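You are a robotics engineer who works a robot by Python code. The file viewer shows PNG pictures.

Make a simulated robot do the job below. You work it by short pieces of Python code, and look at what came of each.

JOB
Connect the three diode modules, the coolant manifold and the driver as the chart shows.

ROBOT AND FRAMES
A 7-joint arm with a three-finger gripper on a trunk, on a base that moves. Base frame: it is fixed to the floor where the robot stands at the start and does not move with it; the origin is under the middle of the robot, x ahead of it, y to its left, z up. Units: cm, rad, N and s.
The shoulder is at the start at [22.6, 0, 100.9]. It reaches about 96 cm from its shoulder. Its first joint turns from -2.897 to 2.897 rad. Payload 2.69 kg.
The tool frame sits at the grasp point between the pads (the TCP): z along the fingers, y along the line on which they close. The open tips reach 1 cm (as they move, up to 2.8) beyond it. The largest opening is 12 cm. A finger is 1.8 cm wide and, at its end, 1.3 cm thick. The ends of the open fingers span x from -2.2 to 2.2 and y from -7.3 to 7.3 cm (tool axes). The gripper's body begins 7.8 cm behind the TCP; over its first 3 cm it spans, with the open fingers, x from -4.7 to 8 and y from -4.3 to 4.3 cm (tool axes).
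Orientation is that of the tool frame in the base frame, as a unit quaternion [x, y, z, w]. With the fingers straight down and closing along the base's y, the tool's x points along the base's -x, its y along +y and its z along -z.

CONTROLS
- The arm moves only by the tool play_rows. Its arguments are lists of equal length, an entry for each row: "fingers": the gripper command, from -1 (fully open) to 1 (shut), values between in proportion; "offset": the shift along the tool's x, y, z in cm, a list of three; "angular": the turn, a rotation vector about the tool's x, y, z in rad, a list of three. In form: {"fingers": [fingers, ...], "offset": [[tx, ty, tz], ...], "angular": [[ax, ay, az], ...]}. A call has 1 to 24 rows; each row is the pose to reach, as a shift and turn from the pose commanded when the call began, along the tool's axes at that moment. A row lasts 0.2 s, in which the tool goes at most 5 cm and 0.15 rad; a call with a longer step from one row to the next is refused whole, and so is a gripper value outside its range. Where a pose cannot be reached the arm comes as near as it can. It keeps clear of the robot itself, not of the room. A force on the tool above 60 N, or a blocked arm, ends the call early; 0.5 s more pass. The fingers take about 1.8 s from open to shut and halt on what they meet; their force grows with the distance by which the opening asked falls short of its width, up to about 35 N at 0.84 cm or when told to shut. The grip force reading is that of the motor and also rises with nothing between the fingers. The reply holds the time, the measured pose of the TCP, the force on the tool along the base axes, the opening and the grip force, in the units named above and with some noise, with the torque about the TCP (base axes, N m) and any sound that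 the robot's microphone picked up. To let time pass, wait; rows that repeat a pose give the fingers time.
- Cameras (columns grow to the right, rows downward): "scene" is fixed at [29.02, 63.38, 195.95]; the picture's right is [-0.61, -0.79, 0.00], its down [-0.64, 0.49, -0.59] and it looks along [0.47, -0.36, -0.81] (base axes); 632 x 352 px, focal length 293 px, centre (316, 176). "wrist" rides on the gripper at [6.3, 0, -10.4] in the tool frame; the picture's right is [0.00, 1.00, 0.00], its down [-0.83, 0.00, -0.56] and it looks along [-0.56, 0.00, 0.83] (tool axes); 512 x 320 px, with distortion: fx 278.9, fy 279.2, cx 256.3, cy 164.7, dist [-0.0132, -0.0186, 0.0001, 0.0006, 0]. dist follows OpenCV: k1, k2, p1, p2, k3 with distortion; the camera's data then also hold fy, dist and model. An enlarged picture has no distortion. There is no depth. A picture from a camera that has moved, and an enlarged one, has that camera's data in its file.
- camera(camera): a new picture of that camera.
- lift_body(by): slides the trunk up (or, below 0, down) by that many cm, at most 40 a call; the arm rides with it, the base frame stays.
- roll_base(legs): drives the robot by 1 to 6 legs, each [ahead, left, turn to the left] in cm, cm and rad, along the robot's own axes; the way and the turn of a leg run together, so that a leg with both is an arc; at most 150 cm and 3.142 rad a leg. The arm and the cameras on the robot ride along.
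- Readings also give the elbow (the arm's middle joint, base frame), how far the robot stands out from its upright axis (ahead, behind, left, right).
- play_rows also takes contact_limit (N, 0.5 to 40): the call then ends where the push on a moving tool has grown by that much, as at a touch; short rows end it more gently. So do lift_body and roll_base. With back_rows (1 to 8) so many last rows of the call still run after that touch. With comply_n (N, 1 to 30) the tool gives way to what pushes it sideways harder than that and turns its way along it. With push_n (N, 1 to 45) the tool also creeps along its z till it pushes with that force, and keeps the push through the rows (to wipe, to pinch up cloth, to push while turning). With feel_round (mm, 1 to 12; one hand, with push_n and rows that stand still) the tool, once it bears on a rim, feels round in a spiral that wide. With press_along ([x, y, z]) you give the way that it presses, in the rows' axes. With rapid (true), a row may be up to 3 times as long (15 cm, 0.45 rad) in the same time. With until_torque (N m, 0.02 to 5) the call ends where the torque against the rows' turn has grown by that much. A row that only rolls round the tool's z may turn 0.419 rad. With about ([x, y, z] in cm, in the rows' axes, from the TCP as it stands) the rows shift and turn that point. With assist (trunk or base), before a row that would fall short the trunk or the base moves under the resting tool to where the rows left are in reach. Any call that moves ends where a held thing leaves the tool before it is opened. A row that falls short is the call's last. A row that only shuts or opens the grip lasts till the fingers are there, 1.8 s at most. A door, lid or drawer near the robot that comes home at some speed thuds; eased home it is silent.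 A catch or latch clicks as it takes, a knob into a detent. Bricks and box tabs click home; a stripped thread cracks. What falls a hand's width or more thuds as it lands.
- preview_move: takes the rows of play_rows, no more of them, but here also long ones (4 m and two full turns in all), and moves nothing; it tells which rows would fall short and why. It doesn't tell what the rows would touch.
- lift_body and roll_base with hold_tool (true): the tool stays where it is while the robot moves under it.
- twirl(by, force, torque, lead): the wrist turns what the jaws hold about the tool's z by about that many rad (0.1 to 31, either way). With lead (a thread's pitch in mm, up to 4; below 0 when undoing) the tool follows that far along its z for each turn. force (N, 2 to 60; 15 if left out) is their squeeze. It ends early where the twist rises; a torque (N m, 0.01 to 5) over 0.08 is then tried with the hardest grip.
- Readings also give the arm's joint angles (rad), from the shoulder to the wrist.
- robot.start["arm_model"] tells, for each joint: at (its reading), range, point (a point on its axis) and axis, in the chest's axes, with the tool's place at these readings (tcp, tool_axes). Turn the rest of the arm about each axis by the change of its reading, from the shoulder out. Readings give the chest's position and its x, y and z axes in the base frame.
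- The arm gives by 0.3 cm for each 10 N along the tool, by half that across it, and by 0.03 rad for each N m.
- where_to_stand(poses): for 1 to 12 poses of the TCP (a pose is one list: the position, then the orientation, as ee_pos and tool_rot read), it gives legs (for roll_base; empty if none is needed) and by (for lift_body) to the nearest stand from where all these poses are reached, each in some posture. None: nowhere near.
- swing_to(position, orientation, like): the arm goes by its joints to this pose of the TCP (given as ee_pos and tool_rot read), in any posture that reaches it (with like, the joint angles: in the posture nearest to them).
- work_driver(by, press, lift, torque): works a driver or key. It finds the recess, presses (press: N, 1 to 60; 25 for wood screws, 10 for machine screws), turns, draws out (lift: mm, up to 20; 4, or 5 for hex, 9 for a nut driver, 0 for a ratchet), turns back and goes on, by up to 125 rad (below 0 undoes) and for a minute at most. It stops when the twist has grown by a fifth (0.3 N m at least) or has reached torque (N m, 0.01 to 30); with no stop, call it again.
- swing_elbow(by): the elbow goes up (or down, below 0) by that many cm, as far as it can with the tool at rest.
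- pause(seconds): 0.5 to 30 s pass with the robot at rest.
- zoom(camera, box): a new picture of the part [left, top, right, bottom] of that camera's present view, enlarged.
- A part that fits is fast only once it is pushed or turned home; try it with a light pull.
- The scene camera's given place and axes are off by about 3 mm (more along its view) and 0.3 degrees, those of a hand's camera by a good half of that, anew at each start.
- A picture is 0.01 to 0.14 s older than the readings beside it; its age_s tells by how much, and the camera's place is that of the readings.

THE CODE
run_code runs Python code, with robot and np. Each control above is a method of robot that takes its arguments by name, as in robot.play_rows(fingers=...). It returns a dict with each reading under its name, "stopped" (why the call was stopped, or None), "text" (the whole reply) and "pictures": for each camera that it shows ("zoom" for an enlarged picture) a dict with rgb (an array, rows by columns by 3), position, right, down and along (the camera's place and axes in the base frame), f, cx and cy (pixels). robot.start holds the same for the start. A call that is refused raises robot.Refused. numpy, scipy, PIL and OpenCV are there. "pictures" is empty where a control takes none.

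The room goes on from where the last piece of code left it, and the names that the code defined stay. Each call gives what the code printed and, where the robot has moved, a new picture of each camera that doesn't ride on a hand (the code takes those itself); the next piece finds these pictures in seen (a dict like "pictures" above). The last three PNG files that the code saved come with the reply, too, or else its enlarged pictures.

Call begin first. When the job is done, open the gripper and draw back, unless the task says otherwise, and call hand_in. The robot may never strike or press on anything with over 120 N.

Request:
begin()

```text
The code runs in /workdir/runs/start0.
clock: 0.0
ee_pos: [58.5, -23.85, 100.07]
tool_rot: [0.0, 1.0, -0.001, -0.001]
contact_force: [0.6, -0.6, 0.4]
wrist_torque: [-0.01, 0.01, 0.0]
opening: 12.01
gripper_force: 0.0
joint angles: [1.501, 1.7, -1.063, 1.862, -1.276, 2.011, -2.679]
elbow: [28.16, -35.07, 107.29]
trunk travel left (down, up): [-58.6, 2.7]
robot x, y, heading: [-0.03, 0.21, 0.006]
stands out: [63.4, 30.6, 30.6, 41.7]
chest position: [12.55, -0.03, 100.84]
chest axes: [[1.0, 0.0, 0.0], [0.0, 1.0, 0.0], [0.0, 0.0, 1.0]]
at 0 s; pictures: scene
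```

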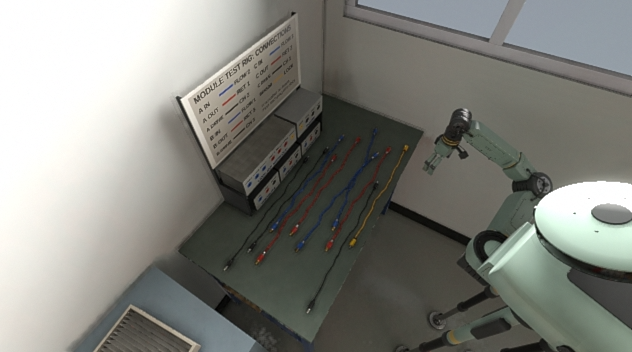

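```python
print(robot.start.keys())
print(robot.start['arm_model'])
from PIL import Image
def save(p,name): Image.fromarray(p['rgb']).save(name)
z=robot.zoom(camera='scene',box=[170,10,330,180]); save(z['pictures']['zoom'],'a.png')
print(z['pictures']['zoom']['rgb'].shape, z['text'])
z=robot.zoom(camera='scene',box=[210,85,340,225]); save(z['pictures']['zoom'],'b.png')
z=robot.zoom(camera='scene',box=[200,110,430,330]); save(z['pictures']['zoom'],'c.png')
```

```text
dict_keys(['stopped', 'text', 'clock', 'ee_pos', 'tool_rot', 'contact_force', 'wrist_torque', 'opening', 'gripper_force', 'joint angles', 'elbow', 'trunk travel left (down, up)', 'robot x, y, heading', 'stands out', 'chest position', 'chest axes', 'pictures', 'arm_model'])
{'at': [1.50011, 1.70065, -1.06203, 1.86262, -1.27601, 2.00992, -2.67908], 'range': [[-2.86234, 2.86234], [-1.15192, 2.16421], [-2.56563, 2.56563], [0.03491, 2.56563], [-2.86234, 2.86234], [-2.00713, 2.00713], [-3.00197, 3.00197]], 'point': [[10.0, 0.0, 10.0], [10.0, 0.0, 0.0], [10.76, -10.68, 1.4], [15.58, -35.17, 6.37], [26.03, -33.73, 12.19], [45.85, -23.84, 22.6], [45.85, -23.84, 15.6]], 'axis': [[0.0, 0.0, -1.0], [-0.9975, -0.0706, 0.0], [0.07, -0.9891, 0.1295], [-0.4938, 0.0784, 0.866], [0.8099, 0.404, 0.4252], [-0.4463, 0.8949, 0.0], [0.0001, 0.0001, -1.0]], 'slides': [False, False, False, False, False, False, False], 'tcp': [45.85, -23.84, -0.94], 'tool_axes': [[-1.0, -0.0001, -0.0001], [-0.0001, 1.0, 0.0001], [0.0001, 0.0001, -1.0]]}
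(352, 632, 3) 2.07 times; it has an f, cx and cy of its own
at 0 s; pictures: a.png, b.png, c.png
```

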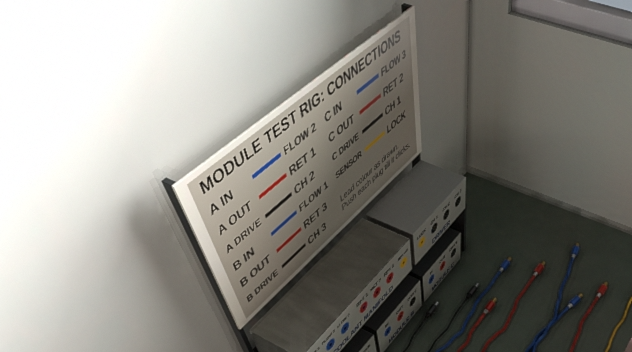

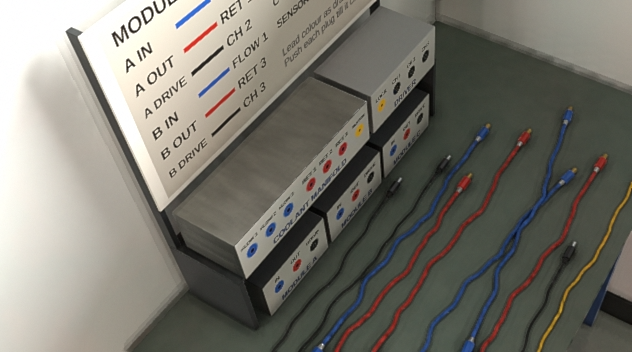

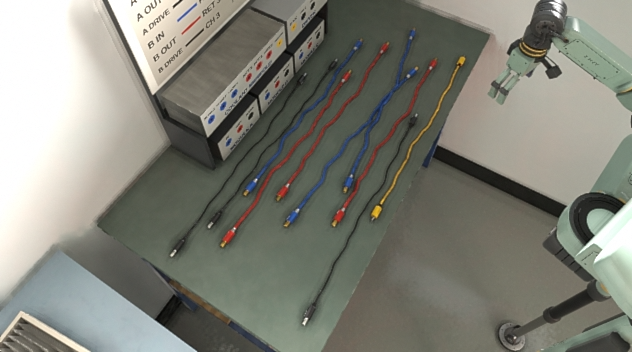

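```python
z=robot.zoom(camera='scene',box=[178,65,250,170]); save(z['pictures']['zoom'],'a.png')
z=robot.zoom(camera='scene',box=[235,15,305,115]); save(z['pictures']['zoom'],'b.png')
z=robot.camera(camera='wrist'); save(z['pictures']['wrist'],'c.png')
print({k:v for k,v in z['pictures']['wrist'].items() if k!='rgb'})
print({k:v for k,v in robot.start['pictures']['scene'].items() if k!='rgb'})
```

```text
{'position': array([ 52.05, -23.93, 110.27]), 'right': array([-0.0053,  1.    ,  0.0017]), 'down': array([0.8311, 0.0035, 0.5562]), 'along': array([ 0.5561,  0.0044, -0.8311]), 'f': 278.9, 'cx': 256.3, 'cy': 164.7, 'fy': 279.2, 'dist': array([-0.0132, -0.0186,  0.0001,  0.0006,  0.    ]), 'model': 'radial', 'age_s': 0.027}
{'position': array([ 29.02,  63.38, 195.95]), 'right': array([-0.6119, -0.7909,  0.    ]), 'down': array([-0.6375,  0.4932, -0.5919]), 'along': array([ 0.4682, -0.3622, -0.806 ]), 'f': 293.2, 'cx': 316.0, 'cy': 176.0, 'age_s': 0.081}
at 0 s; pictures: a.png, b.png, c.png
```

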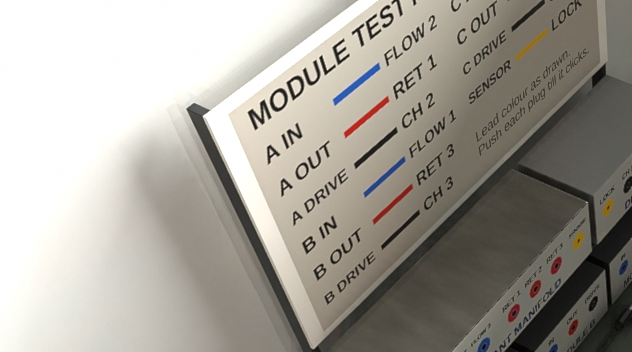

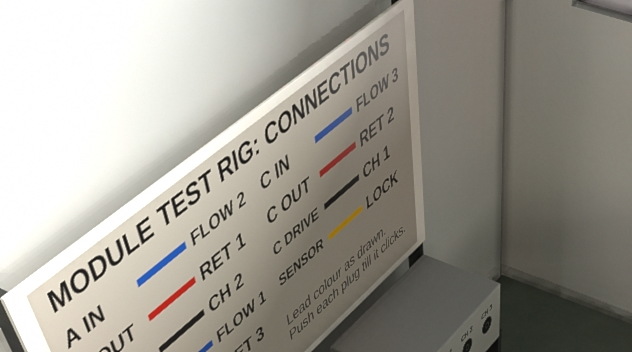

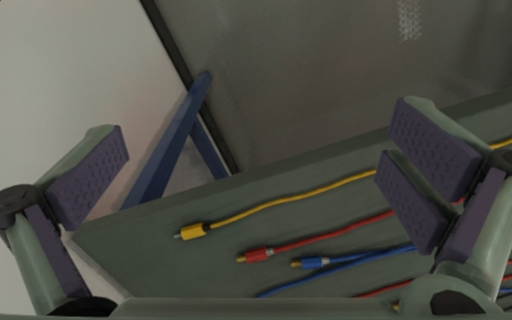

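```python
import time, cv2
from scipy.spatial.transform import Rotation as R
def ray(p,u,v):
    if 'dist' in p and p.get('dist') is not None:
        K=np.array([[p['f'],0,p['cx']],[0,p.get('fy',p['f']),p['cy']],[0,0,1]])
        x,y=cv2.undistortPoints(np.array([[[u,v]]],float),K,np.array(p['dist'],float))[0,0]
    else:
        x=(u-p['cx'])/p['f']; y=(v-p['cy'])/p['f']
    d=np.array(p['along'])+x*np.array(p['right'])+y*np.array(p['down'])
    return np.array(p['position'],float), d/np.linalg.norm(d)
def tri(rays):
    A=np.zeros((3,3)); b=np.zeros(3)
    for o,d in rays:
        M=np.eye(3)-np.outer(d,d); A+=M; b+=M@o
    X=np.linalg.solve(A,b)
    return X,[round(float(np.linalg.norm(np.cross(X-o,d))),2) for o,d in rays]
def onz(p,u,v,z):
    o,d=ray(p,u,v); return o+d*(z-o[2])/d[2]
def proj(p,X):
    v=np.array(X,float)-np.array(p['position']); x=v@p['right']/(v@p['along']); y=v@p['down']/(v@p['along'])
    if p.get('dist') is not None:
        k1,k2,p1,p2,k3=p['dist']; r2=x*x+y*y; s=1+k1*r2+k2*r2*r2+k3*r2**3
        x,y=x*s+2*p1*x*y+p2*(r2+2*x*x), y*s+p1*(r2+2*y*y)+2*p2*x*y
    return np.array([p['cx']+p['f']*x,p['cy']+p.get('fy',p['f'])*y])
np.set_printoptions(precision=2,suppress=True)
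S=robot.start['pictures']['scene']; W=z['pictures']['wrist']
print(tri([ray(S,406,147),ray(W,193,232)]))
print(tri([ray(S,389,151),ray(W,257,256)]))
print(tri([ray(S,423,131),ray(W,72,234)]))
X,_=tri([ray(S,406,147),ray(W,193,232)])
for n,uv in dict(c1=(423,131),c2=(311,343),c3=(178,251),c4=(325,95),rigL=(251,215),rigR=(321,139)).items(): print(n,onz(S,*uv,X[2]-0.5))
```

```text
(array([ 79.05, -32.07,  86.08]), [0.57, 0.57])
(array([ 82.61, -23.68,  86.42]), [0.09, 0.09])
(array([ 83.15, -51.1 ,  82.61]), [0.47, 0.47])
c1 [ 81.92 -48.75  85.58]
c2 [40.17 56.83 85.58]
c3 [97.4  79.08 85.58]
c4 [136.48 -26.42  85.58]
rigL [93.77 48.25 85.58]
rigR [110.25  -2.72  85.58]
at 0 s; pictures: none, as the robot has not moved
```

```python
last=robot.start
def upd(r):
    global last
    if 'ee_pos' in r: last=r
    return r
def brief(r):
    print('t',r['clock'],'pos',r['ee_pos'],'F',r['contact_force'],'T',r['wrist_torque'],'open',r['opening'],'gf',r['gripper_force'],'stop',r['stopped'])
r=upd(robot.roll_base(legs=[[15,-10,0],[0,0,0.37]]))
print(r['text'])
z=robot.camera(camera='wrist'); save(z['pictures']['wrist'],'c.png'); print(z.keys())
```

```text
clock: 2.8
ee_pos: [78.05, -11.1, 99.99]
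tool_rot: [-0.184, 0.983, -0.001, 0.0]
contact_force: [-0.4, 0.9, 0.4]
wrist_torque: [-0.01, -0.02, 0.0]
opening: 12.01
gripper_force: 0.0
joint angles: [1.499, 1.702, -1.063, 1.862, -1.276, 2.011, -2.679]
elbow: [53.94, -32.64, 107.26]
trunk travel left (down, up): [-58.6, 2.7]
robot x, y, heading: [15.11, -9.89, 0.371]
stands out: [63.4, 30.6, 30.6, 41.7]
chest position: [26.83, -5.52, 100.86]
chest axes: [[0.9325, 0.361, 0.0002], [-0.361, 0.9325, 0.0001], [-0.0002, -0.0001, 1.0]]
dict_keys(['stopped', 'text', 'taken', 'pictures'])
at 3 s; pictures: scene, c.png
```

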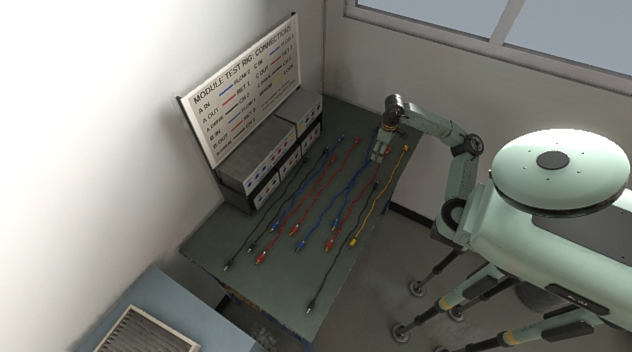

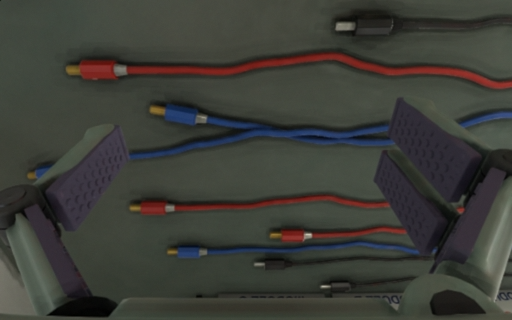

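```python
A0=0.37
def Rw(): return R.from_euler('z',A0).as_matrix()
def w2b(p): return Rw()@np.array(p,float)
def b2w(p): return Rw().T@np.array(p,float)
def ori(yaw,tilt,roll=0):
    # yaw (deg) rel. to work frame: direction of tool -x; tilt (deg): tool z leans forward; roll about forward axis
    c,s=np.cos(np.radians(tilt)),np.sin(np.radians(tilt))
    M=np.array([[-c,0,s],[0,1,0],[-s,0,-c]])
    return R.from_euler('z',A0+np.radians(yaw))*R.from_euler('x',np.radians(roll))*R.from_matrix(M)
def pose(r=None):
    r=r or last
    return np.array(r['ee_pos'],float),R.from_quat(r['tool_rot'])
G=-1.0
def gcmd(op): return float(np.clip(1-op/6.0,-1,1))
def mkrows(P,Q,step=3.5,astep=0.12,frm=None,nmin=1):
    p,q=frm or pose()
    d=q.inv().apply(np.array(P)-p); a=(q.inv()*Q).as_rotvec()
    n=int(max(nmin,np.ceil(np.linalg.norm(d)/step),np.ceil(np.linalg.norm(a)/astep)))
    return [list(map(float,d*(i+1)/n)) for i in range(n)],[list(map(float,a*(i+1)/n)) for i in range(n)]
def gob(P,Q=None,g=None,step=3.5,astep=0.12,hold=0,**kw):
    global G
    if g is not None: G=g
    if Q is None: Q=pose()[1]
    while True:
        o,a=mkrows(P,Q,step,astep)
        o+= [o[-1]]*hold; a+=[a[-1]]*hold
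        more=len(o)>24
        o=o[:24];a=a[:24]
        r=upd(robot.play_rows(fingers=[G]*len(o),offset=o,angular=a,**kw))
        if r['stopped'] or not more: break
    if r['stopped']: print('STOP:',r['stopped'])
    return r
def go(pw,Q=None,**kw): return gob(w2b(pw),Q,**kw)
def prev(pw,Q):
    o,a=mkrows(w2b(pw),Q,step=8,astep=0.3)
    return robot.preview_move(fingers=[G]*len(o),offset=o,angular=a)['text']
def st(r=None):
    r=r or last
    p,q=pose(r); M=Rw().T@q.as_matrix()
    yaw=np.degrees(np.arctan2(-M[0,1],M[1,1])); tilt=np.degrees(np.arctan2(-M[2,0],-M[2,2])); roll=np.degrees(np.arcsin(M[2,1]))
    print('t',r['clock'],'w',b2w(p),'yaw %.1f tilt %.1f roll %.1f'%(yaw,tilt,roll),'Fw',b2w(r['contact_force']),'open',r['opening'],'gf',r['gripper_force'],'q',np.array(r['joint angles']),'elb',b2w(r['elbow']).round(0))
PICS={}
def wp(name=None,sv=None):
    p=robot.camera(camera='wrist')['pictures']['wrist']; p['tool']=pose()
    if name: PICS[name]=p
    if sv: Image.fromarray(p['rgb'][::-1,::-1]).resize((1024,640),Image.LANCZOS).save(sv)
    return p
st()
print(prev([78,-16,102],ori(0,40)))
```

```text
t 2.8 w [ 68.75 -38.57  99.99] yaw 0.0 tilt -0.0 roll -0.1 Fw [-0.05  0.98  0.4 ] open 12.01 gf 0.0 q [ 1.5   1.7  -1.06  1.86 -1.28  2.01 -2.68] elb [ 38. -50. 107.]
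every row is in reach
at 3 s; pictures: scene
```

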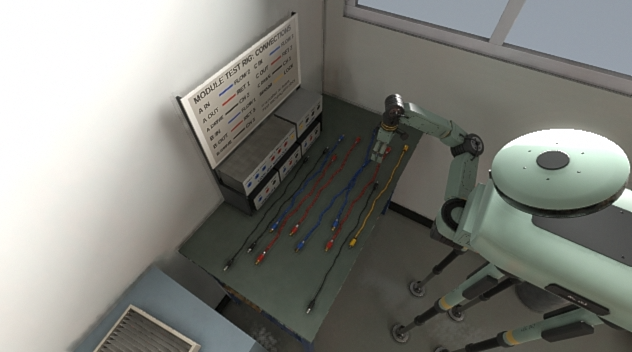

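```python
go([78,-16,102],ori(0,35)); st()
p=wp('s1','a.png')
```

```text
t 5.1 w [ 78.27 -16.05 102.06] yaw 0.1 tilt 35.1 roll 0.3 Fw [-0.48 -0.14  0.  ] open 12.01 gf 0.1 q [ 1.27  1.87 -1.07  2.24 -1.55  1.45 -2.06] elb [ 46. -46. 113.]
at 5 s; pictures: scene, a.png
```

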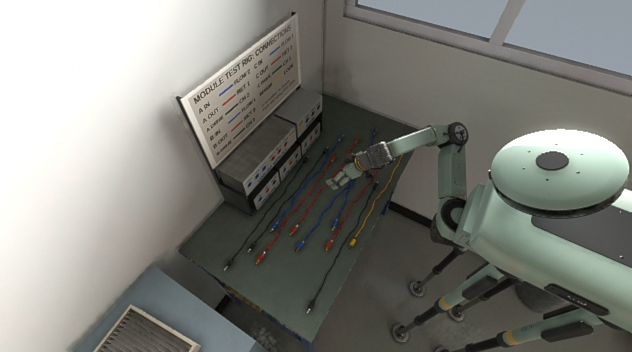

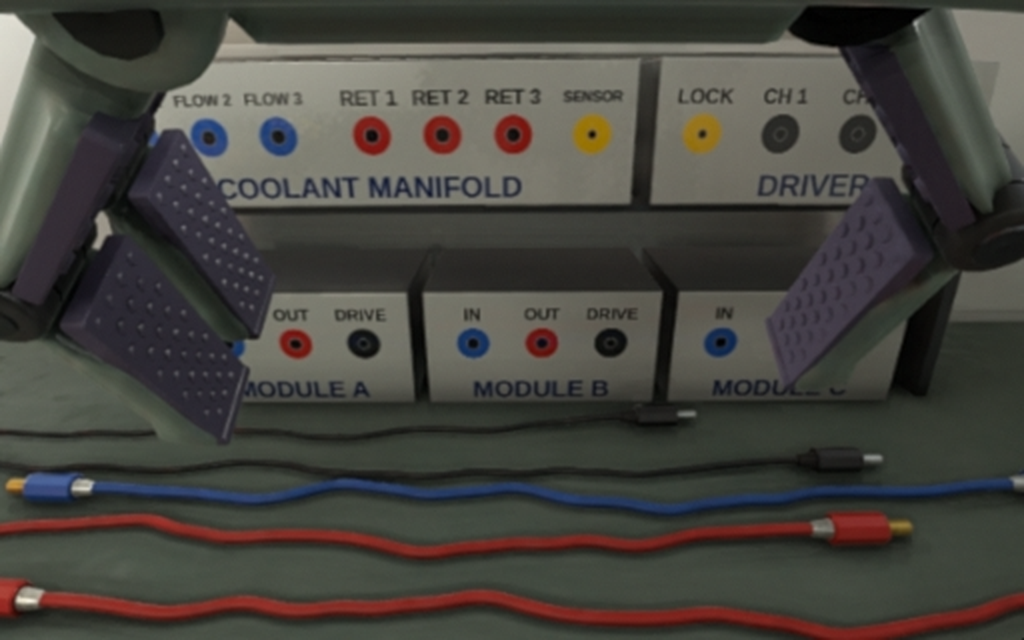

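```python
go([80,-3,101],ori(0,35)); st(); wp('s2','a.png')
go([80,-30,101],ori(0,35)); st(); wp('s3','b.png')
z=robot.zoom(camera='wrist',box=[128,80,384,240]); print(z['text']); p=z['pictures']['zoom']; print(p['rgb'].shape,{k:v for k,v in p.items() if k!='rgb'})
Image.fromarray(p['rgb'][::-1,::-1]).save('c.png')
```

```text
t 6.4 w [ 80.03  -2.95 101.05] yaw -0.5 tilt 34.9 roll -0.1 Fw [ 0.11 -0.26  0.8 ] open 12.01 gf 0.1 q [ 0.84  1.9  -1.17  2.15 -1.67  1.59 -1.77] elb [ 58. -37. 114.]
t 8.4 w [ 80.18 -29.98 100.93] yaw 0.3 tilt 35.0 roll 0.1 Fw [ 0.99 -0.49  0.2 ] open 12.01 gf 0.1 q [ 1.44  1.62 -1.03  2.1  -1.63  1.52 -2.47] elb [ 41. -50. 104.]
1.99 times; it has an f, cx and cy of its own
(320, 512, 3) {'position': array([ 75.2 ,  -3.19, 105.76]), 'right': array([-0.37,  0.93, -0.  ]), 'down': array([0.34, 0.14, 0.93]), 'along': array([ 0.87,  0.34, -0.36]), 'f': 554.6, 'cx': 256.8, 'cy': 169.4, 'age_s': 0.034}
at 8 s; pictures: scene, a.png, b.png, c.png
```

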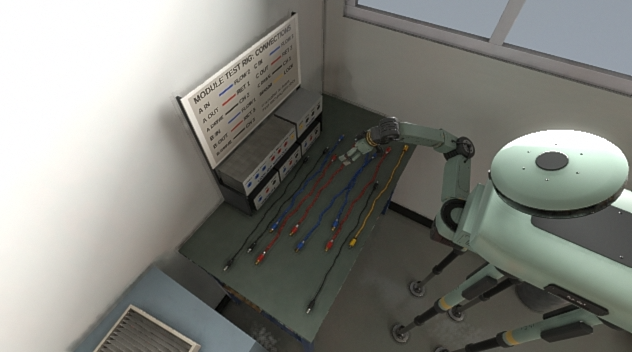

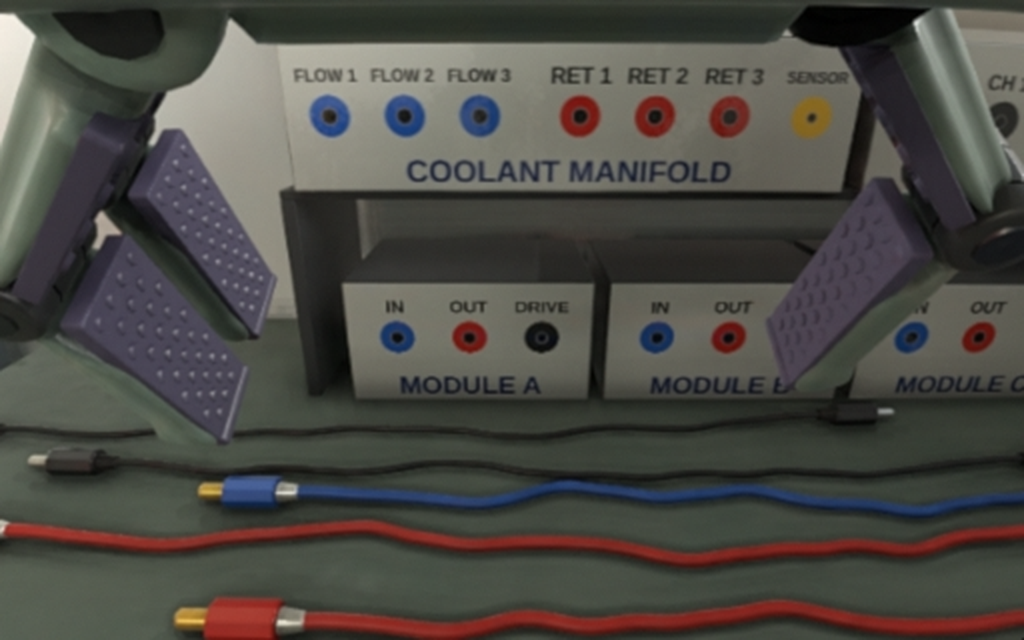

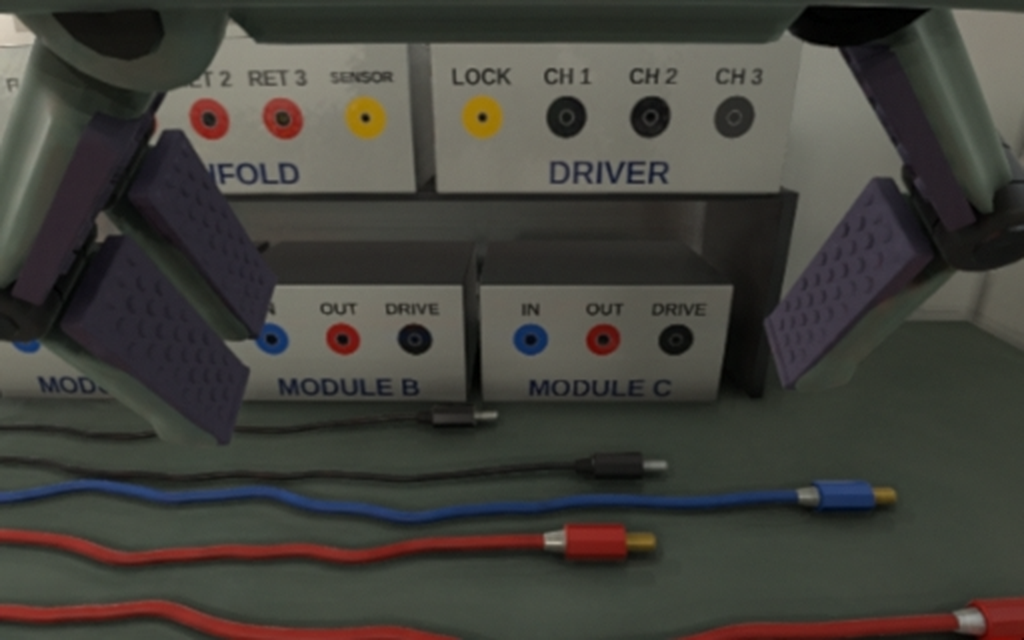

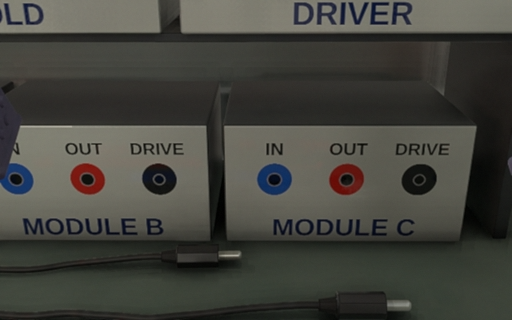

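```python
def dr(n,X,Y): return ray(PICS[n],512-X/2,320-Y/2)
obs={'FLOW2':{'s1':(209,137),'s2':(404,116)},'FLOW3':{'s1':(278,136),'s2':(479,116)},'RET1':{'s1':(372,135),'s2':(580,116)},
'RET2':{'s1':(442,134.5),'s2':(655,116.5),'s3':(209,119)},'RET3':{'s1':(513,134),'s2':(729,117),'s3':(283,119)},'SENSOR':{'s1':(592,134),'s2':(811,117.5),'s3':(365,118)},
'LOCK':{'s1':(702,134),'s3':(482,117)},'CH1':{'s1':(780,134),'s3':(566,117)},'CH2':{'s1':(857,133),'s3':(650,117)},
'AOUT':{'s1':(295,344),'s2':(469,337.5)},'ADRV':{'s1':(363,343.5),'s2':(541,337)},'BIN':{'s1':(473,343),'s2':(656,337.5),'s3':(271,339)},
'BOUT':{'s1':(541,343),'s2':(728,337.5),'s3':(343,339)},'BDRV':{'s1':(610,342.5),'s3':(414,339)},'CIN':{'s1':(720,342),'s2':(911,337),'s3':(530,339.5)},'COUT':{'s2':(979,337),'s3':(603,339.5)},
'Bbl':{'s1':(430,401),'s2':(606,397)},'Bbr':{'s1':(653,400),'s3':(464,400)},'Btl':{'s1':(424,292),'s2':(603,283)},'Dtl':{'s1':(661,58),'s3':(430,42)},'Dbl':{'s1':(650,204),'s3':(437,191)},
'k1tip':{'s1':(696,414),'s2':(894,412),'s3':(498,415)},'k2tip':{'s1':(882,459),'s3':(668,466)},'r1tip':{'s1':(913,526),'s3':(656,542)},'b1tip':{'s1':(6,485),'s2':(198,490)}}
for k,o in obs.items():
    X,e=tri([dr(n,*uv) for n,uv in o.items()]); print(k,b2w(X),e)
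```

```text
FLOW2 [104.44   3.47 104.43] [0.03, 0.03]
FLOW3 [104.37  -1.08 104.45] [0.03, 0.03]
RET1 [104.28  -7.17 104.48] [0.02, 0.02]
RET2 [104.01 -11.66 104.46] [0.07, 0.02, 0.09]
RET3 [104.06 -16.16 104.46] [0.09, 0.04, 0.11]
SENSOR [103.97 -21.14 104.48] [0.07, 0.06, 0.1]
LOCK [103.73 -28.11 104.5 ] [0.04, 0.04]
CH1 [103.72 -33.07 104.51] [0.04, 0.04]
CH2 [103.76 -38.04 104.56] [0.08, 0.08]
AOUT [104.19  -0.16  89.88] [0.01, 0.01]
ADRV [104.2   -5.17  89.92] [0.0, 0.0]
BIN [104.11 -13.19  89.93] [0.06, 0.03, 0.07]
BOUT [104.1  -18.2   89.95] [0.02, 0.02, 0.05]
BDRV [103.85 -23.18  90.07] [0.03, 0.03]
CIN [103.92 -31.15  90.07] [0.04, 0.05, 0.06]
COUT [103.87 -36.13  90.1 ] [0.04, 0.04]
Bbl [103.62  -9.91  85.47] [0.03, 0.03]
Bbr [103.21 -26.54  85.68] [0.03, 0.03]
Btl [106.08  -9.56  93.25] [0.01, 0.01]
Dtl [104.05 -25.2  108.73] [0.22, 0.22]
Dbl [103.87 -25.23 100.1 ] [0.01, 0.01]
k1tip [100.86 -29.    85.93] [0.02, 0.01, 0.02]
k2tip [ 95.43 -38.89  85.98] [0.01, 0.01]
r1tip [ 89.39 -36.8   86.19] [0.02, 0.02]
b1tip [93.07 13.81 85.8 ] [0.02, 0.02]
at 8 s; pictures: none, as the robot has not moved
```

```python
def grip(op=None,g=None,n=1):
    global G
    G=gcmd(op) if g is None else g
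    return upd(robot.play_rows(fingers=[G]*n,offset=[[0,0,0]]*n,angular=[[0,0,0]]*n))
def sz(X,half=30,sv=None):
    c=proj(S,X); z=robot.zoom(camera='scene',box=[float(c[0]-half*632/352),float(c[1]-half),float(c[0]+half*632/352),float(c[1]+half)])['pictures']['zoom']
    if sv: Image.fromarray(z['rgb']).resize((1264,704),Image.LANCZOS).save(sv)
    return z
go([78,-10,101],ori(0,20)); 
grip(4.0,n=3); st(); wp('g4','a.png')
grip(1.5,n=3); st(); wp('g15','b.png')
sz(pose()[0]+[0,0,5],30,'c.png')
```

```text
t 11.8 w [ 77.79 -10.2  100.93] yaw 0.1 tilt 20.0 roll -0.2 Fw [0.39 0.17 0.4 ] open 3.96 gf 0.0 q [ 0.98  1.87 -1.11  2.06 -1.41  1.68 -2.  ] elb [ 54. -41. 113.]
t 13.0 w [ 77.79 -10.2  100.93] yaw 0.1 tilt 20.0 roll -0.2 Fw [-0.41  0.59  0.  ] open 1.58 gf 0.1 q [ 0.98  1.87 -1.11  2.06 -1.41  1.68 -2.  ] elb [ 54. -41. 113.]
at 13 s; pictures: scene, a.png, b.png, c.png
```

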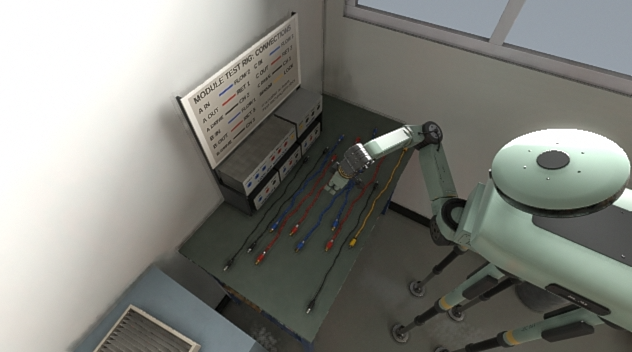

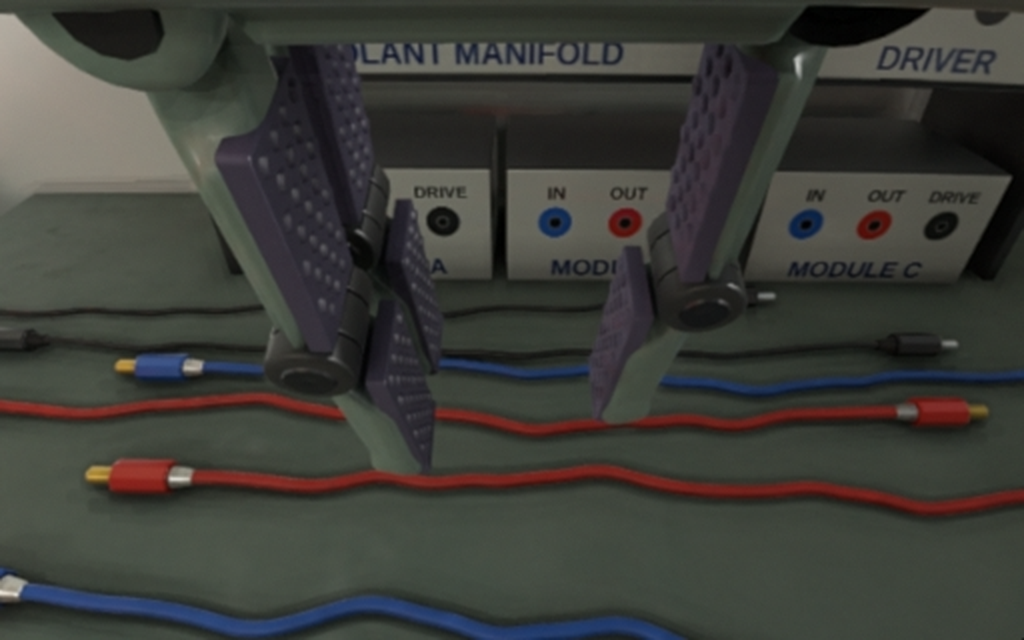

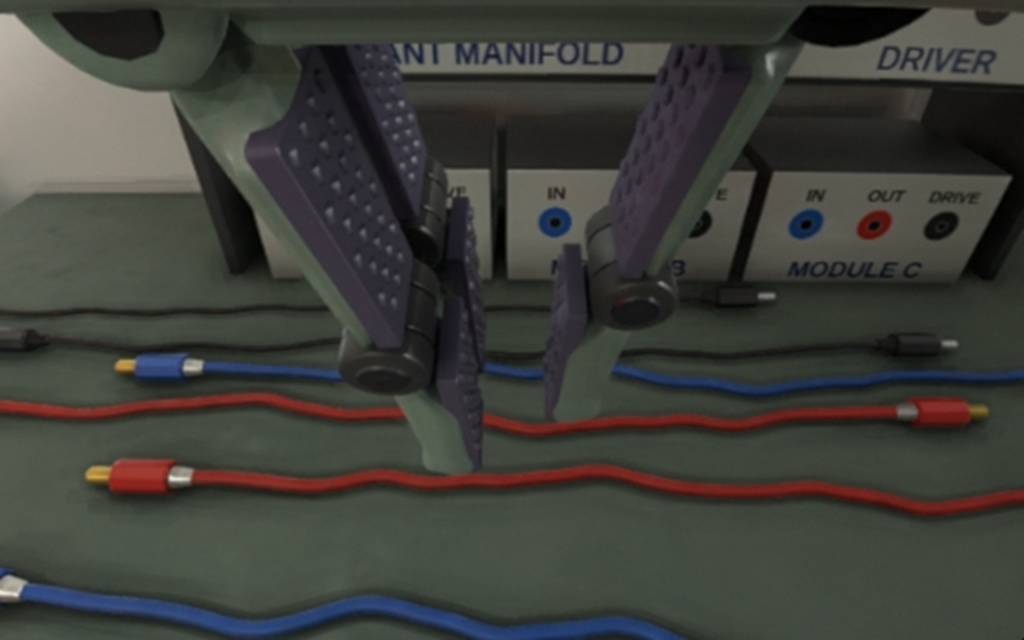

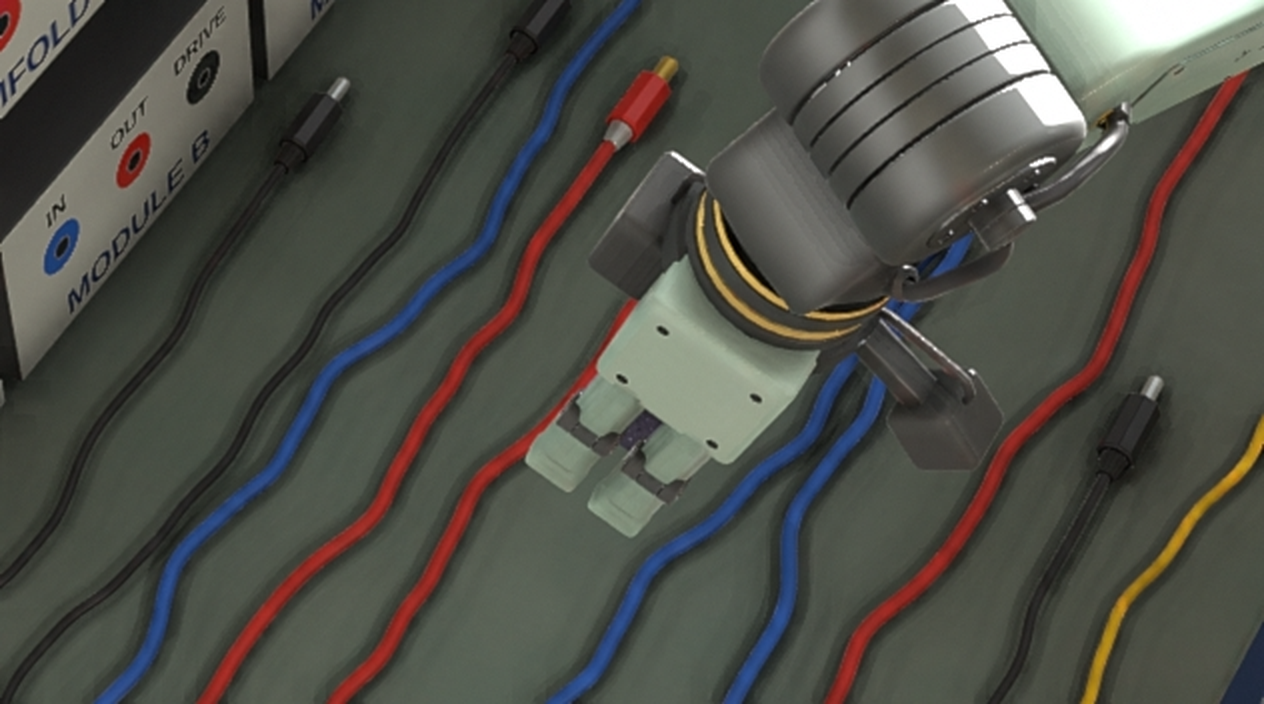

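```python
P=w2b([72,0,112]); c=np.array(S['position'])-P; c/=np.linalg.norm(c)
V=w2b([0,1,0]); zz=V-(V@c)*c; zz/=np.linalg.norm(zz); xx=np.cross(c,zz)
Qp=R.from_matrix(np.c_[xx,c,zz]); print(Qp.as_matrix())
print(prev([72,0,112],Qp))
```

```text
[[-0.9  -0.38 -0.2 ]
 [-0.35  0.38  0.86]
 [-0.25  0.84 -0.47]]
every row is in reach
at 13 s; pictures: scene
```

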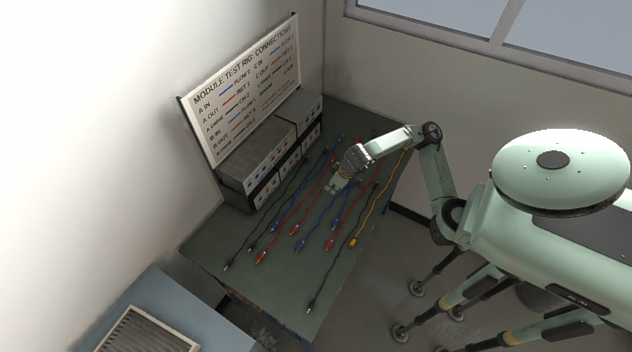

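```python
go([72,0,112],Qp); st()
p,q=pose()
z=sz(p+q.apply([0,0,-7]),32)
im=cv2.resize(z['rgb'],None,fx=2,fy=2,interpolation=cv2.INTER_CUBIC).copy()
for x in range(-8,11,2):
    for zt in range(-22,5,2):
        uv=proj(z,p+q.apply([x,0,zt]))*2
        cv2.circle(im,(int(uv[0]),int(uv[1])),2 if (x and zt) else 3,(255,255,0) if (x and zt) else (255,0,255),-1)
Image.fromarray(im).save('a.png')
```

```text
t 15.3 w [ 72.1    0.06 112.04] yaw 24.3 tilt 27.9 roll 57.4 Fw [0.17 0.15 0.5 ] open 1.58 gf 0.0 q [ 0.94  1.4  -0.77  2.07 -1.07  1.3  -2.06] elb [ 56. -42.  97.]
at 15 s; pictures: scene, a.png
```

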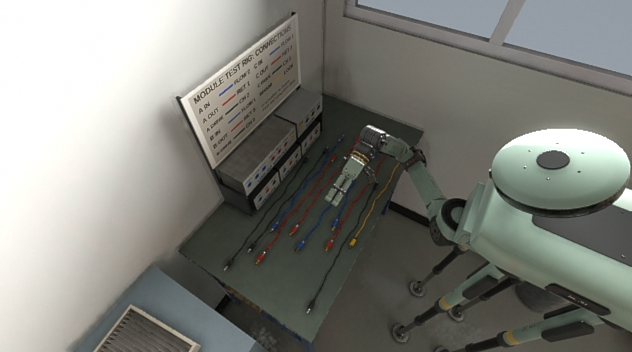

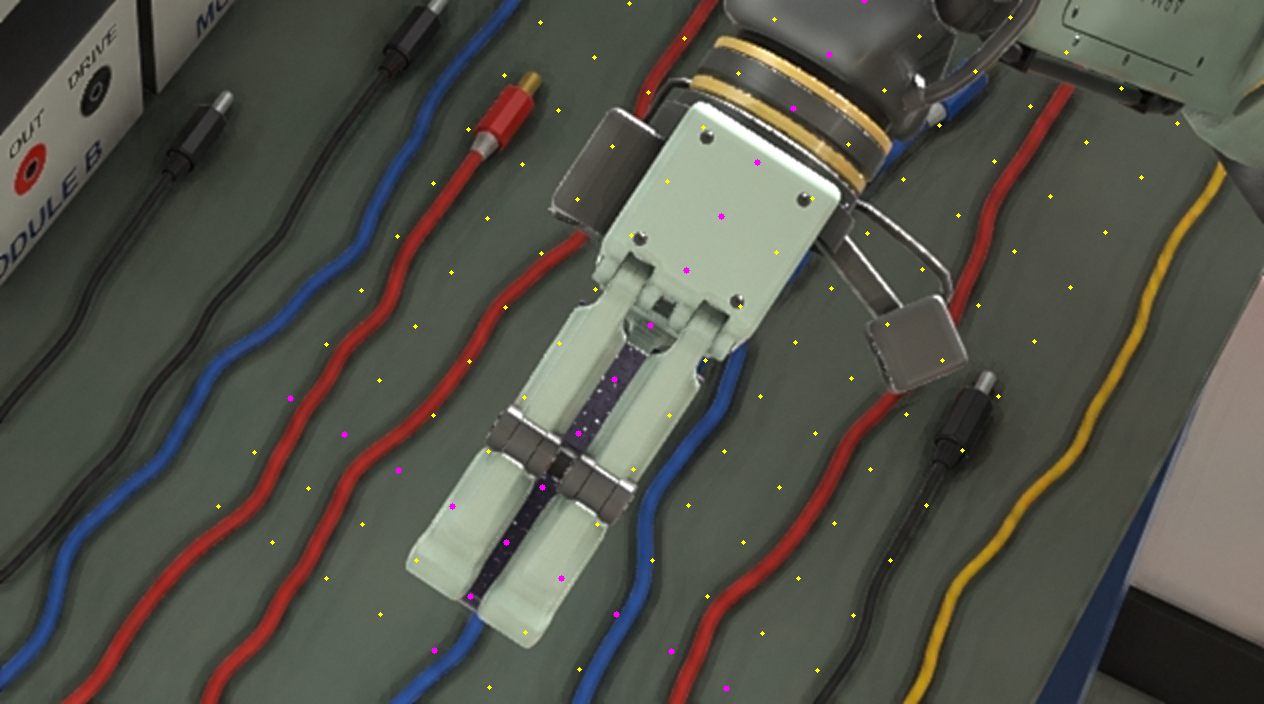

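```python
SOCK={'FLOW1':(104.5,8.0,104.45),'FLOW2':(104.44,3.47,104.45),'FLOW3':(104.37,-1.08,104.45),'RET1':(104.28,-7.17,104.48),'RET2':(104.1,-11.66,104.46),'RET3':(104.06,-16.16,104.46),'SENSOR':(103.97,-21.14,104.48),
'LOCK':(103.8,-28.11,104.5),'CH1':(103.72,-33.07,104.5),'CH2':(103.7,-38.04,104.5),'CH3':(103.6,-43.04,104.5),
'AIN':(104.3,4.84,89.9),'AOUT':(104.2,-0.16,89.9),'ADRV':(104.2,-5.17,89.9),'BIN':(104.1,-13.19,89.95),'BOUT':(104.05,-18.2,89.95),'BDRV':(103.95,-23.18,90),'CIN':(103.9,-31.15,90.05),'COUT':(103.85,-36.13,90.05),'CDRV':(103.8,-41.13,90.05)}
SOCKB={k:w2b(v) for k,v in SOCK.items()}
def wz(X,half=40,sv=None,base=None):
    base=base or wp()
    c=proj(base,X); hx=half*1.6
    c=np.array([np.clip(c[0],hx,512-hx),np.clip(c[1],half,320-half)])
    z=robot.zoom(camera='wrist',box=[float(c[0]-hx),float(c[1]-half),float(c[0]+hx),float(c[1]+half)])['pictures']['zoom']; z['tool']=pose()
    if sv: Image.fromarray(z['rgb'][::-1,::-1]).resize((1024,640),Image.LANCZOS).save(sv)
    return z
go([80,-16,101],ori(0,35),g=-1)
go([92,-10,97],ori(-35,30)); st()
t=time.time(); b=wp(None,'a.png'); print(time.time()-t)
t=time.time(); wz(SOCKB['BOUT'],30,'b.png',b); print(time.time()-t)
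```

```text
t 19.4 w [ 92.02 -10.05  96.67] yaw -34.9 tilt 29.7 roll -0.5 Fw [-0.36  0.46 -0.1 ] open 11.96 gf 0.0 q [ 0.65  1.88 -1.44  1.68 -1.77  1.71 -1.53] elb [ 62. -32. 112.]
1.266679286956787
0.9997591972351074
at 19 s; pictures: scene, a.png, b.png
```

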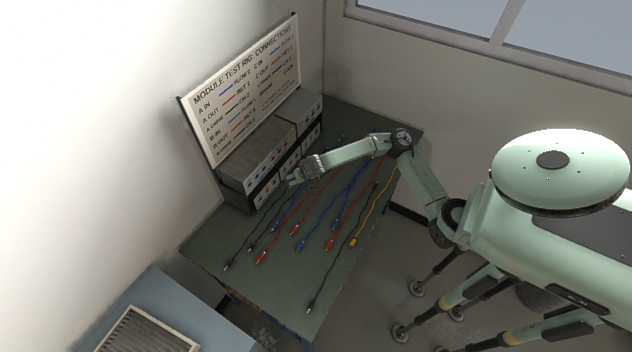

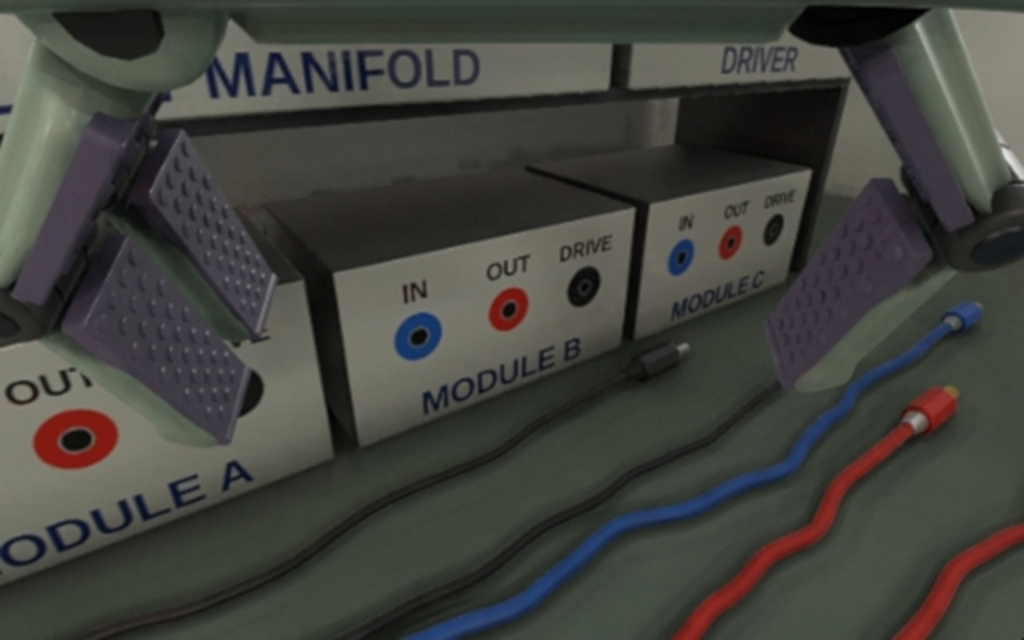

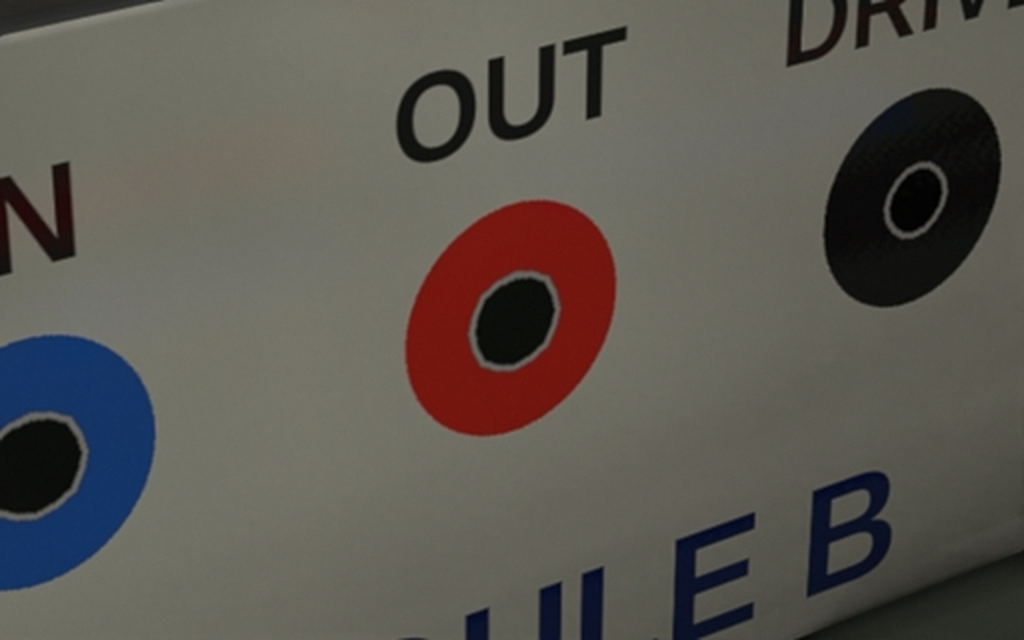

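```python
PICS['c0']=b
views=[([88,-22,97],(30,30,0)),([88,-36,97],(10,25,0)),([88,-36,106],(0,30,0)),([86,-16,108],(0,25,20)),([86,-8,108],(0,25,-20)),([88,3,106],(0,30,0)),([88,0,96],(0,15,0)),([90,-18,95],(0,12,0)),([76,-18,108],(0,20,0))]
for i,(p,o) in enumerate(views):
    go(p,ori(*o),hold=2); wp('c%d'%(i+1))
st()
def projv(p,X):
    v=np.array(X,float)-np.array(p['position']); d=v@p['along']; x=v@p['right']/d; y=v@p['down']/d
    if p.get('dist') is not None:
        k1,k2,p1,p2,k3=p['dist']; r2=x*x+y*y; s=1+k1*r2+k2*r2*r2+k3*r2**3
        x,y=x*s+2*p1*x*y+p2*(r2+2*x*x), y*s+p1*(r2+2*y*y)+2*p2*x*y
    return np.stack([p['cx']+p['f']*x,p['cy']+p.get('fy',p['f'])*y],-1)
def rect(p,O,ex,ey,nx,ny,res):
    gx,gy=np.meshgrid((np.arange(nx)-(nx-1)/2)*res,(np.arange(ny)-(ny-1)/2)*res)
    X=np.array(O)+gx[...,None]*ex+gy[...,None]*ey
    uv=(projv(p,X)-0.5).astype(np.float32)
    return cv2.remap(p['rgb'],uv[...,0],uv[...,1],cv2.INTER_CUBIC,borderValue=(0,255,0))
def detsock(p,X):
    ex=w2b([0,-1,0]); ey=np.array([0,0,-1.]); res=0.04;n=91
    im=rect(p,X,ex,ey,n,n,res).astype(float)
    if (im[...,1]-im[...,0]>200).any(): return None
    c=np.array([45.,45.]); th=np.linspace(0,2*np.pi,72,endpoint=False); rr=np.arange(20,38,0.25)
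    for it in range(4):
        mx=(c[0]+np.outer(np.cos(th),rr)).astype(np.float32); my=(c[1]+np.outer(np.sin(th),rr)).astype(np.float32)
        pr=cv2.remap(im.astype(np.float32),mx,my,cv2.INTER_LINEAR,borderMode=cv2.BORDER_REPLICATE)
        g=np.linalg.norm(pr[:,8:]-pr[:,:-8],axis=2); k=g.argmax(1); re=rr[k+4]
        pts=c+np.c_[np.cos(th),np.sin(th)]*re[:,None]
        s=np.linalg.lstsq(np.c_[2*pts,np.ones(72)],(pts**2).sum(1),rcond=None)[0]; c=s[:2]; rad=np.sqrt(s[2]+c@c)
    e=np.std(np.linalg.norm(pts-c,axis=1)-rad)*res
    if e>0.04 or abs(rad*res-1.19)>0.1 or g.max(1).min()<10: return None
    Y=np.array(X)+(c[0]-45)*res*ex+(c[1]-45)*res*ey
    return projv(p,Y),rad*res,e,Y
OBS=[]
for n,p in PICS.items():
    if n[0] not in 'sc': continue
    got=[]
    for k,X in SOCKB.items():
        if (X-p['position'])@p['along']<3: continue
        d=detsock(p,X)
        if d: OBS.append((n,k,d[0])); got.append('%s %.2f'%(k,d[1]))
    print(n,got)
```

```text
t 34.4 w [ 75.93 -17.98 108.19] yaw 0.0 tilt 19.9 roll -0.3 Fw [-0.37  0.14  0.1 ] open 11.96 gf 0.1 q [ 1.14  1.88 -0.93  1.97 -1.3   1.81 -2.19] elb [ 50. -44. 114.]
s1 ['FLOW3 1.20', 'RET1 1.18', 'RET2 1.17', 'RET3 1.17', 'SENSOR 1.16', 'LOCK 1.17', 'CH1 1.18', 'CH2 1.19', 'AOUT 1.15', 'ADRV 1.18', 'BIN 1.17', 'BOUT 1.16', 'BDRV 1.17', 'CIN 1.17']
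s2 ['FLOW1 1.20', 'FLOW2 1.20', 'FLOW3 1.20', 'RET1 1.19', 'RET2 1.19', 'RET3 1.19', 'SENSOR 1.18', 'AIN 1.18', 'AOUT 1.18', 'ADRV 1.17', 'BIN 1.17', 'BOUT 1.17', 'CIN 1.17', 'COUT 1.17']
s3 ['RET2 1.19', 'RET3 1.19', 'SENSOR 1.17', 'LOCK 1.15', 'CH1 1.17', 'CH2 1.17', 'CH3 1.18', 'BOUT 1.16', 'BDRV 1.16', 'CIN 1.17', 'COUT 1.15', 'CDRV 1.17']
c0 ['BIN 1.19', 'BOUT 1.18', 'BDRV 1.17', 'CIN 1.16']
c1 ['AIN 1.17', 'ADRV 1.17', 'BIN 1.18', 'BOUT 1.18', 'BDRV 1.18', 'CIN 1.18']
c2 ['BDRV 1.17', 'CIN 1.18', 'COUT 1.16', 'CDRV 1.18']
c3 ['LOCK 1.16', 'CH1 1.18', 'CH2 1.17', 'CH3 1.18', 'BIN 1.17', 'BDRV 1.16', 'CIN 1.17', 'COUT 1.16', 'CDRV 1.16']
c4 ['RET1 1.19', 'RET2 1.19', 'RET3 1.18', 'SENSOR 1.16', 'LOCK 1.17', 'AIN 1.17', 'AOUT 1.17', 'BIN 1.16', 'BOUT 1.17', 'BDRV 1.17']
c5 ['FLOW2 1.20', 'FLOW3 1.20', 'RET1 1.19', 'RET2 1.18', 'RET3 1.18', 'SENSOR 1.18', 'CH2 1.18', 'AOUT 1.17', 'ADRV 1.18', 'BIN 1.16', 'BOUT 1.17', 'CIN 1.16']
c6 ['FLOW1 1.20', 'FLOW2 1.20', 'FLOW3 1.20', 'RET1 1.19', 'RET2 1.19', 'AIN 1.18', 'AOUT 1.16', 'ADRV 1.17', 'BIN 1.17', 'BOUT 1.17', 'BDRV 1.16']
c7 ['AIN 1.19', 'AOUT 1.18', 'ADRV 1.18', 'BIN 1.18']
c8 ['BIN 1.18', 'BOUT 1.17', 'BDRV 1.17', 'CIN 1.18']
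c9 ['FLOW2 1.19', 'FLOW3 1.19', 'RET1 1.18', 'RET2 1.18', 'RET3 1.17', 'LOCK 1.14', 'CH1 1.17', 'CH2 1.18', 'BIN 1.16']
at 34 s; pictures: scene
```

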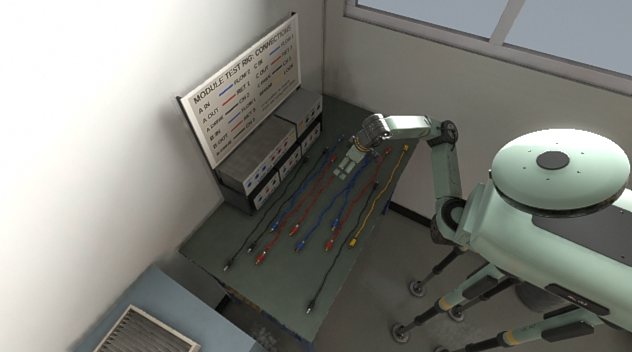

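```python
from scipy.optimize import least_squares
def corr(p,c):
    M=np.c_[p['right'],p['down'],p['along']]
    q=dict(p); q['position']=np.array(p['position'])+M@c[:3]
    M2=M@R.from_rotvec(c[3:6]).as_matrix(); q['right'],q['down'],q['along']=M2.T
    return q
names=list(SOCKB); vn=sorted(set(o[0] for o in OBS))
def unpack(x): return x[:6],x[6:66].reshape(20,3),x[66:].reshape(-1,6)
def resid(x):
    c,Xs,d=unpack(x); ps={n:corr(corr(PICS[n],d[i]),c) for i,n in enumerate(vn)}
    r=[(projv(ps[n],Xs[names.index(k)])-uv)/0.15 for n,k,uv in OBS]
    return np.r_[np.ravel(r),c[:3]/0.25,c[3:]/0.004,(d[:,:3]/0.04).ravel(),(d[:,3:]/0.002).ravel()]
x0=np.r_[np.zeros(6),np.ravel([SOCKB[k] for k in names]),np.zeros(6*len(vn))]
s=least_squares(resid,x0,loss='soft_l1')
c,Xs,d=unpack(s.x); print('cam',c[:3],np.degrees(c[3:])); print(np.std(s.fun[:2*len(OBS)])*0.15)
cov=np.linalg.inv(s.jac.T@s.jac); print('sd',np.sqrt(np.diag(cov))[:9]*100)
print(np.c_[d[:,:3],np.degrees(d[:,3:])])
for k,X in zip(names,Xs): print(k,b2w(X))
Wx=np.array([b2w(X) for X in Xs]); print(np.linalg.lstsq(np.c_[np.ones(20),Wx[:,1],Wx[:,2]-97],Wx[:,0],rcond=None)[0]*100)
```

```text
cam [ 0.05 -0.07  0.15] [0.02 0.07 0.1 ]
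0.03995375678014617
sd [ 8.03  8.22  8.69  0.18  0.16  0.17 12.94 10.28 10.19]
[[ 0.    0.    0.    0.01  0.    0.02]
 [-0.02  0.01  0.03 -0.08 -0.06  0.04]
 [ 0.02  0.01  0.01 -0.05  0.08 -0.  ]
 [-0.01 -0.   -0.04  0.06 -0.03  0.05]
 [ 0.01  0.01 -0.   -0.03 -0.05 -0.01]
 [ 0.01 -0.02  0.06  0.1   0.03 -0.02]
 [ 0.08 -0.02 -0.02  0.05  0.03 -0.08]
 [-0.    0.01 -0.02 -0.04 -0.03 -0.  ]
 [ 0.02 -0.01  0.01  0.05  0.06 -0.01]
 [-0.02 -0.01 -0.01  0.01  0.    0.07]
 [ 0.01 -0.    0.02  0.    0.02 -0.07]
 [-0.04  0.02  0.02 -0.01 -0.01  0.01]
 [-0.02  0.01 -0.07 -0.06 -0.02  0.03]]
FLOW1 [104.12   7.85 104.31]
FLOW2 [104.14   3.35 104.31]
FLOW3 [104.13  -1.13 104.32]
RET1 [104.12  -7.12 104.33]
RET2 [104.11 -11.61 104.34]
RET3 [104.09 -16.11 104.35]
SENSOR [104.07 -21.1  104.36]
LOCK [104.08 -28.09 104.37]
CH1 [104.09 -33.09 104.38]
CH2 [104.08 -38.09 104.39]
CH3 [104.06 -43.09 104.4 ]
AIN [104.13   4.82  89.84]
AOUT [104.12  -0.17  89.85]
ADRV [104.12  -5.15  89.85]
BIN [104.11 -13.13  89.86]
BOUT [104.11 -18.14  89.86]
BDRV [104.1  -23.13  89.88]
CIN [104.08 -31.13  89.88]
COUT [104.08 -36.11  89.9 ]
CDRV [104.12 -41.13  89.87]
[10412.4      0.12    -0.06]
at 34 s; pictures: none, as the robot has not moved
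```

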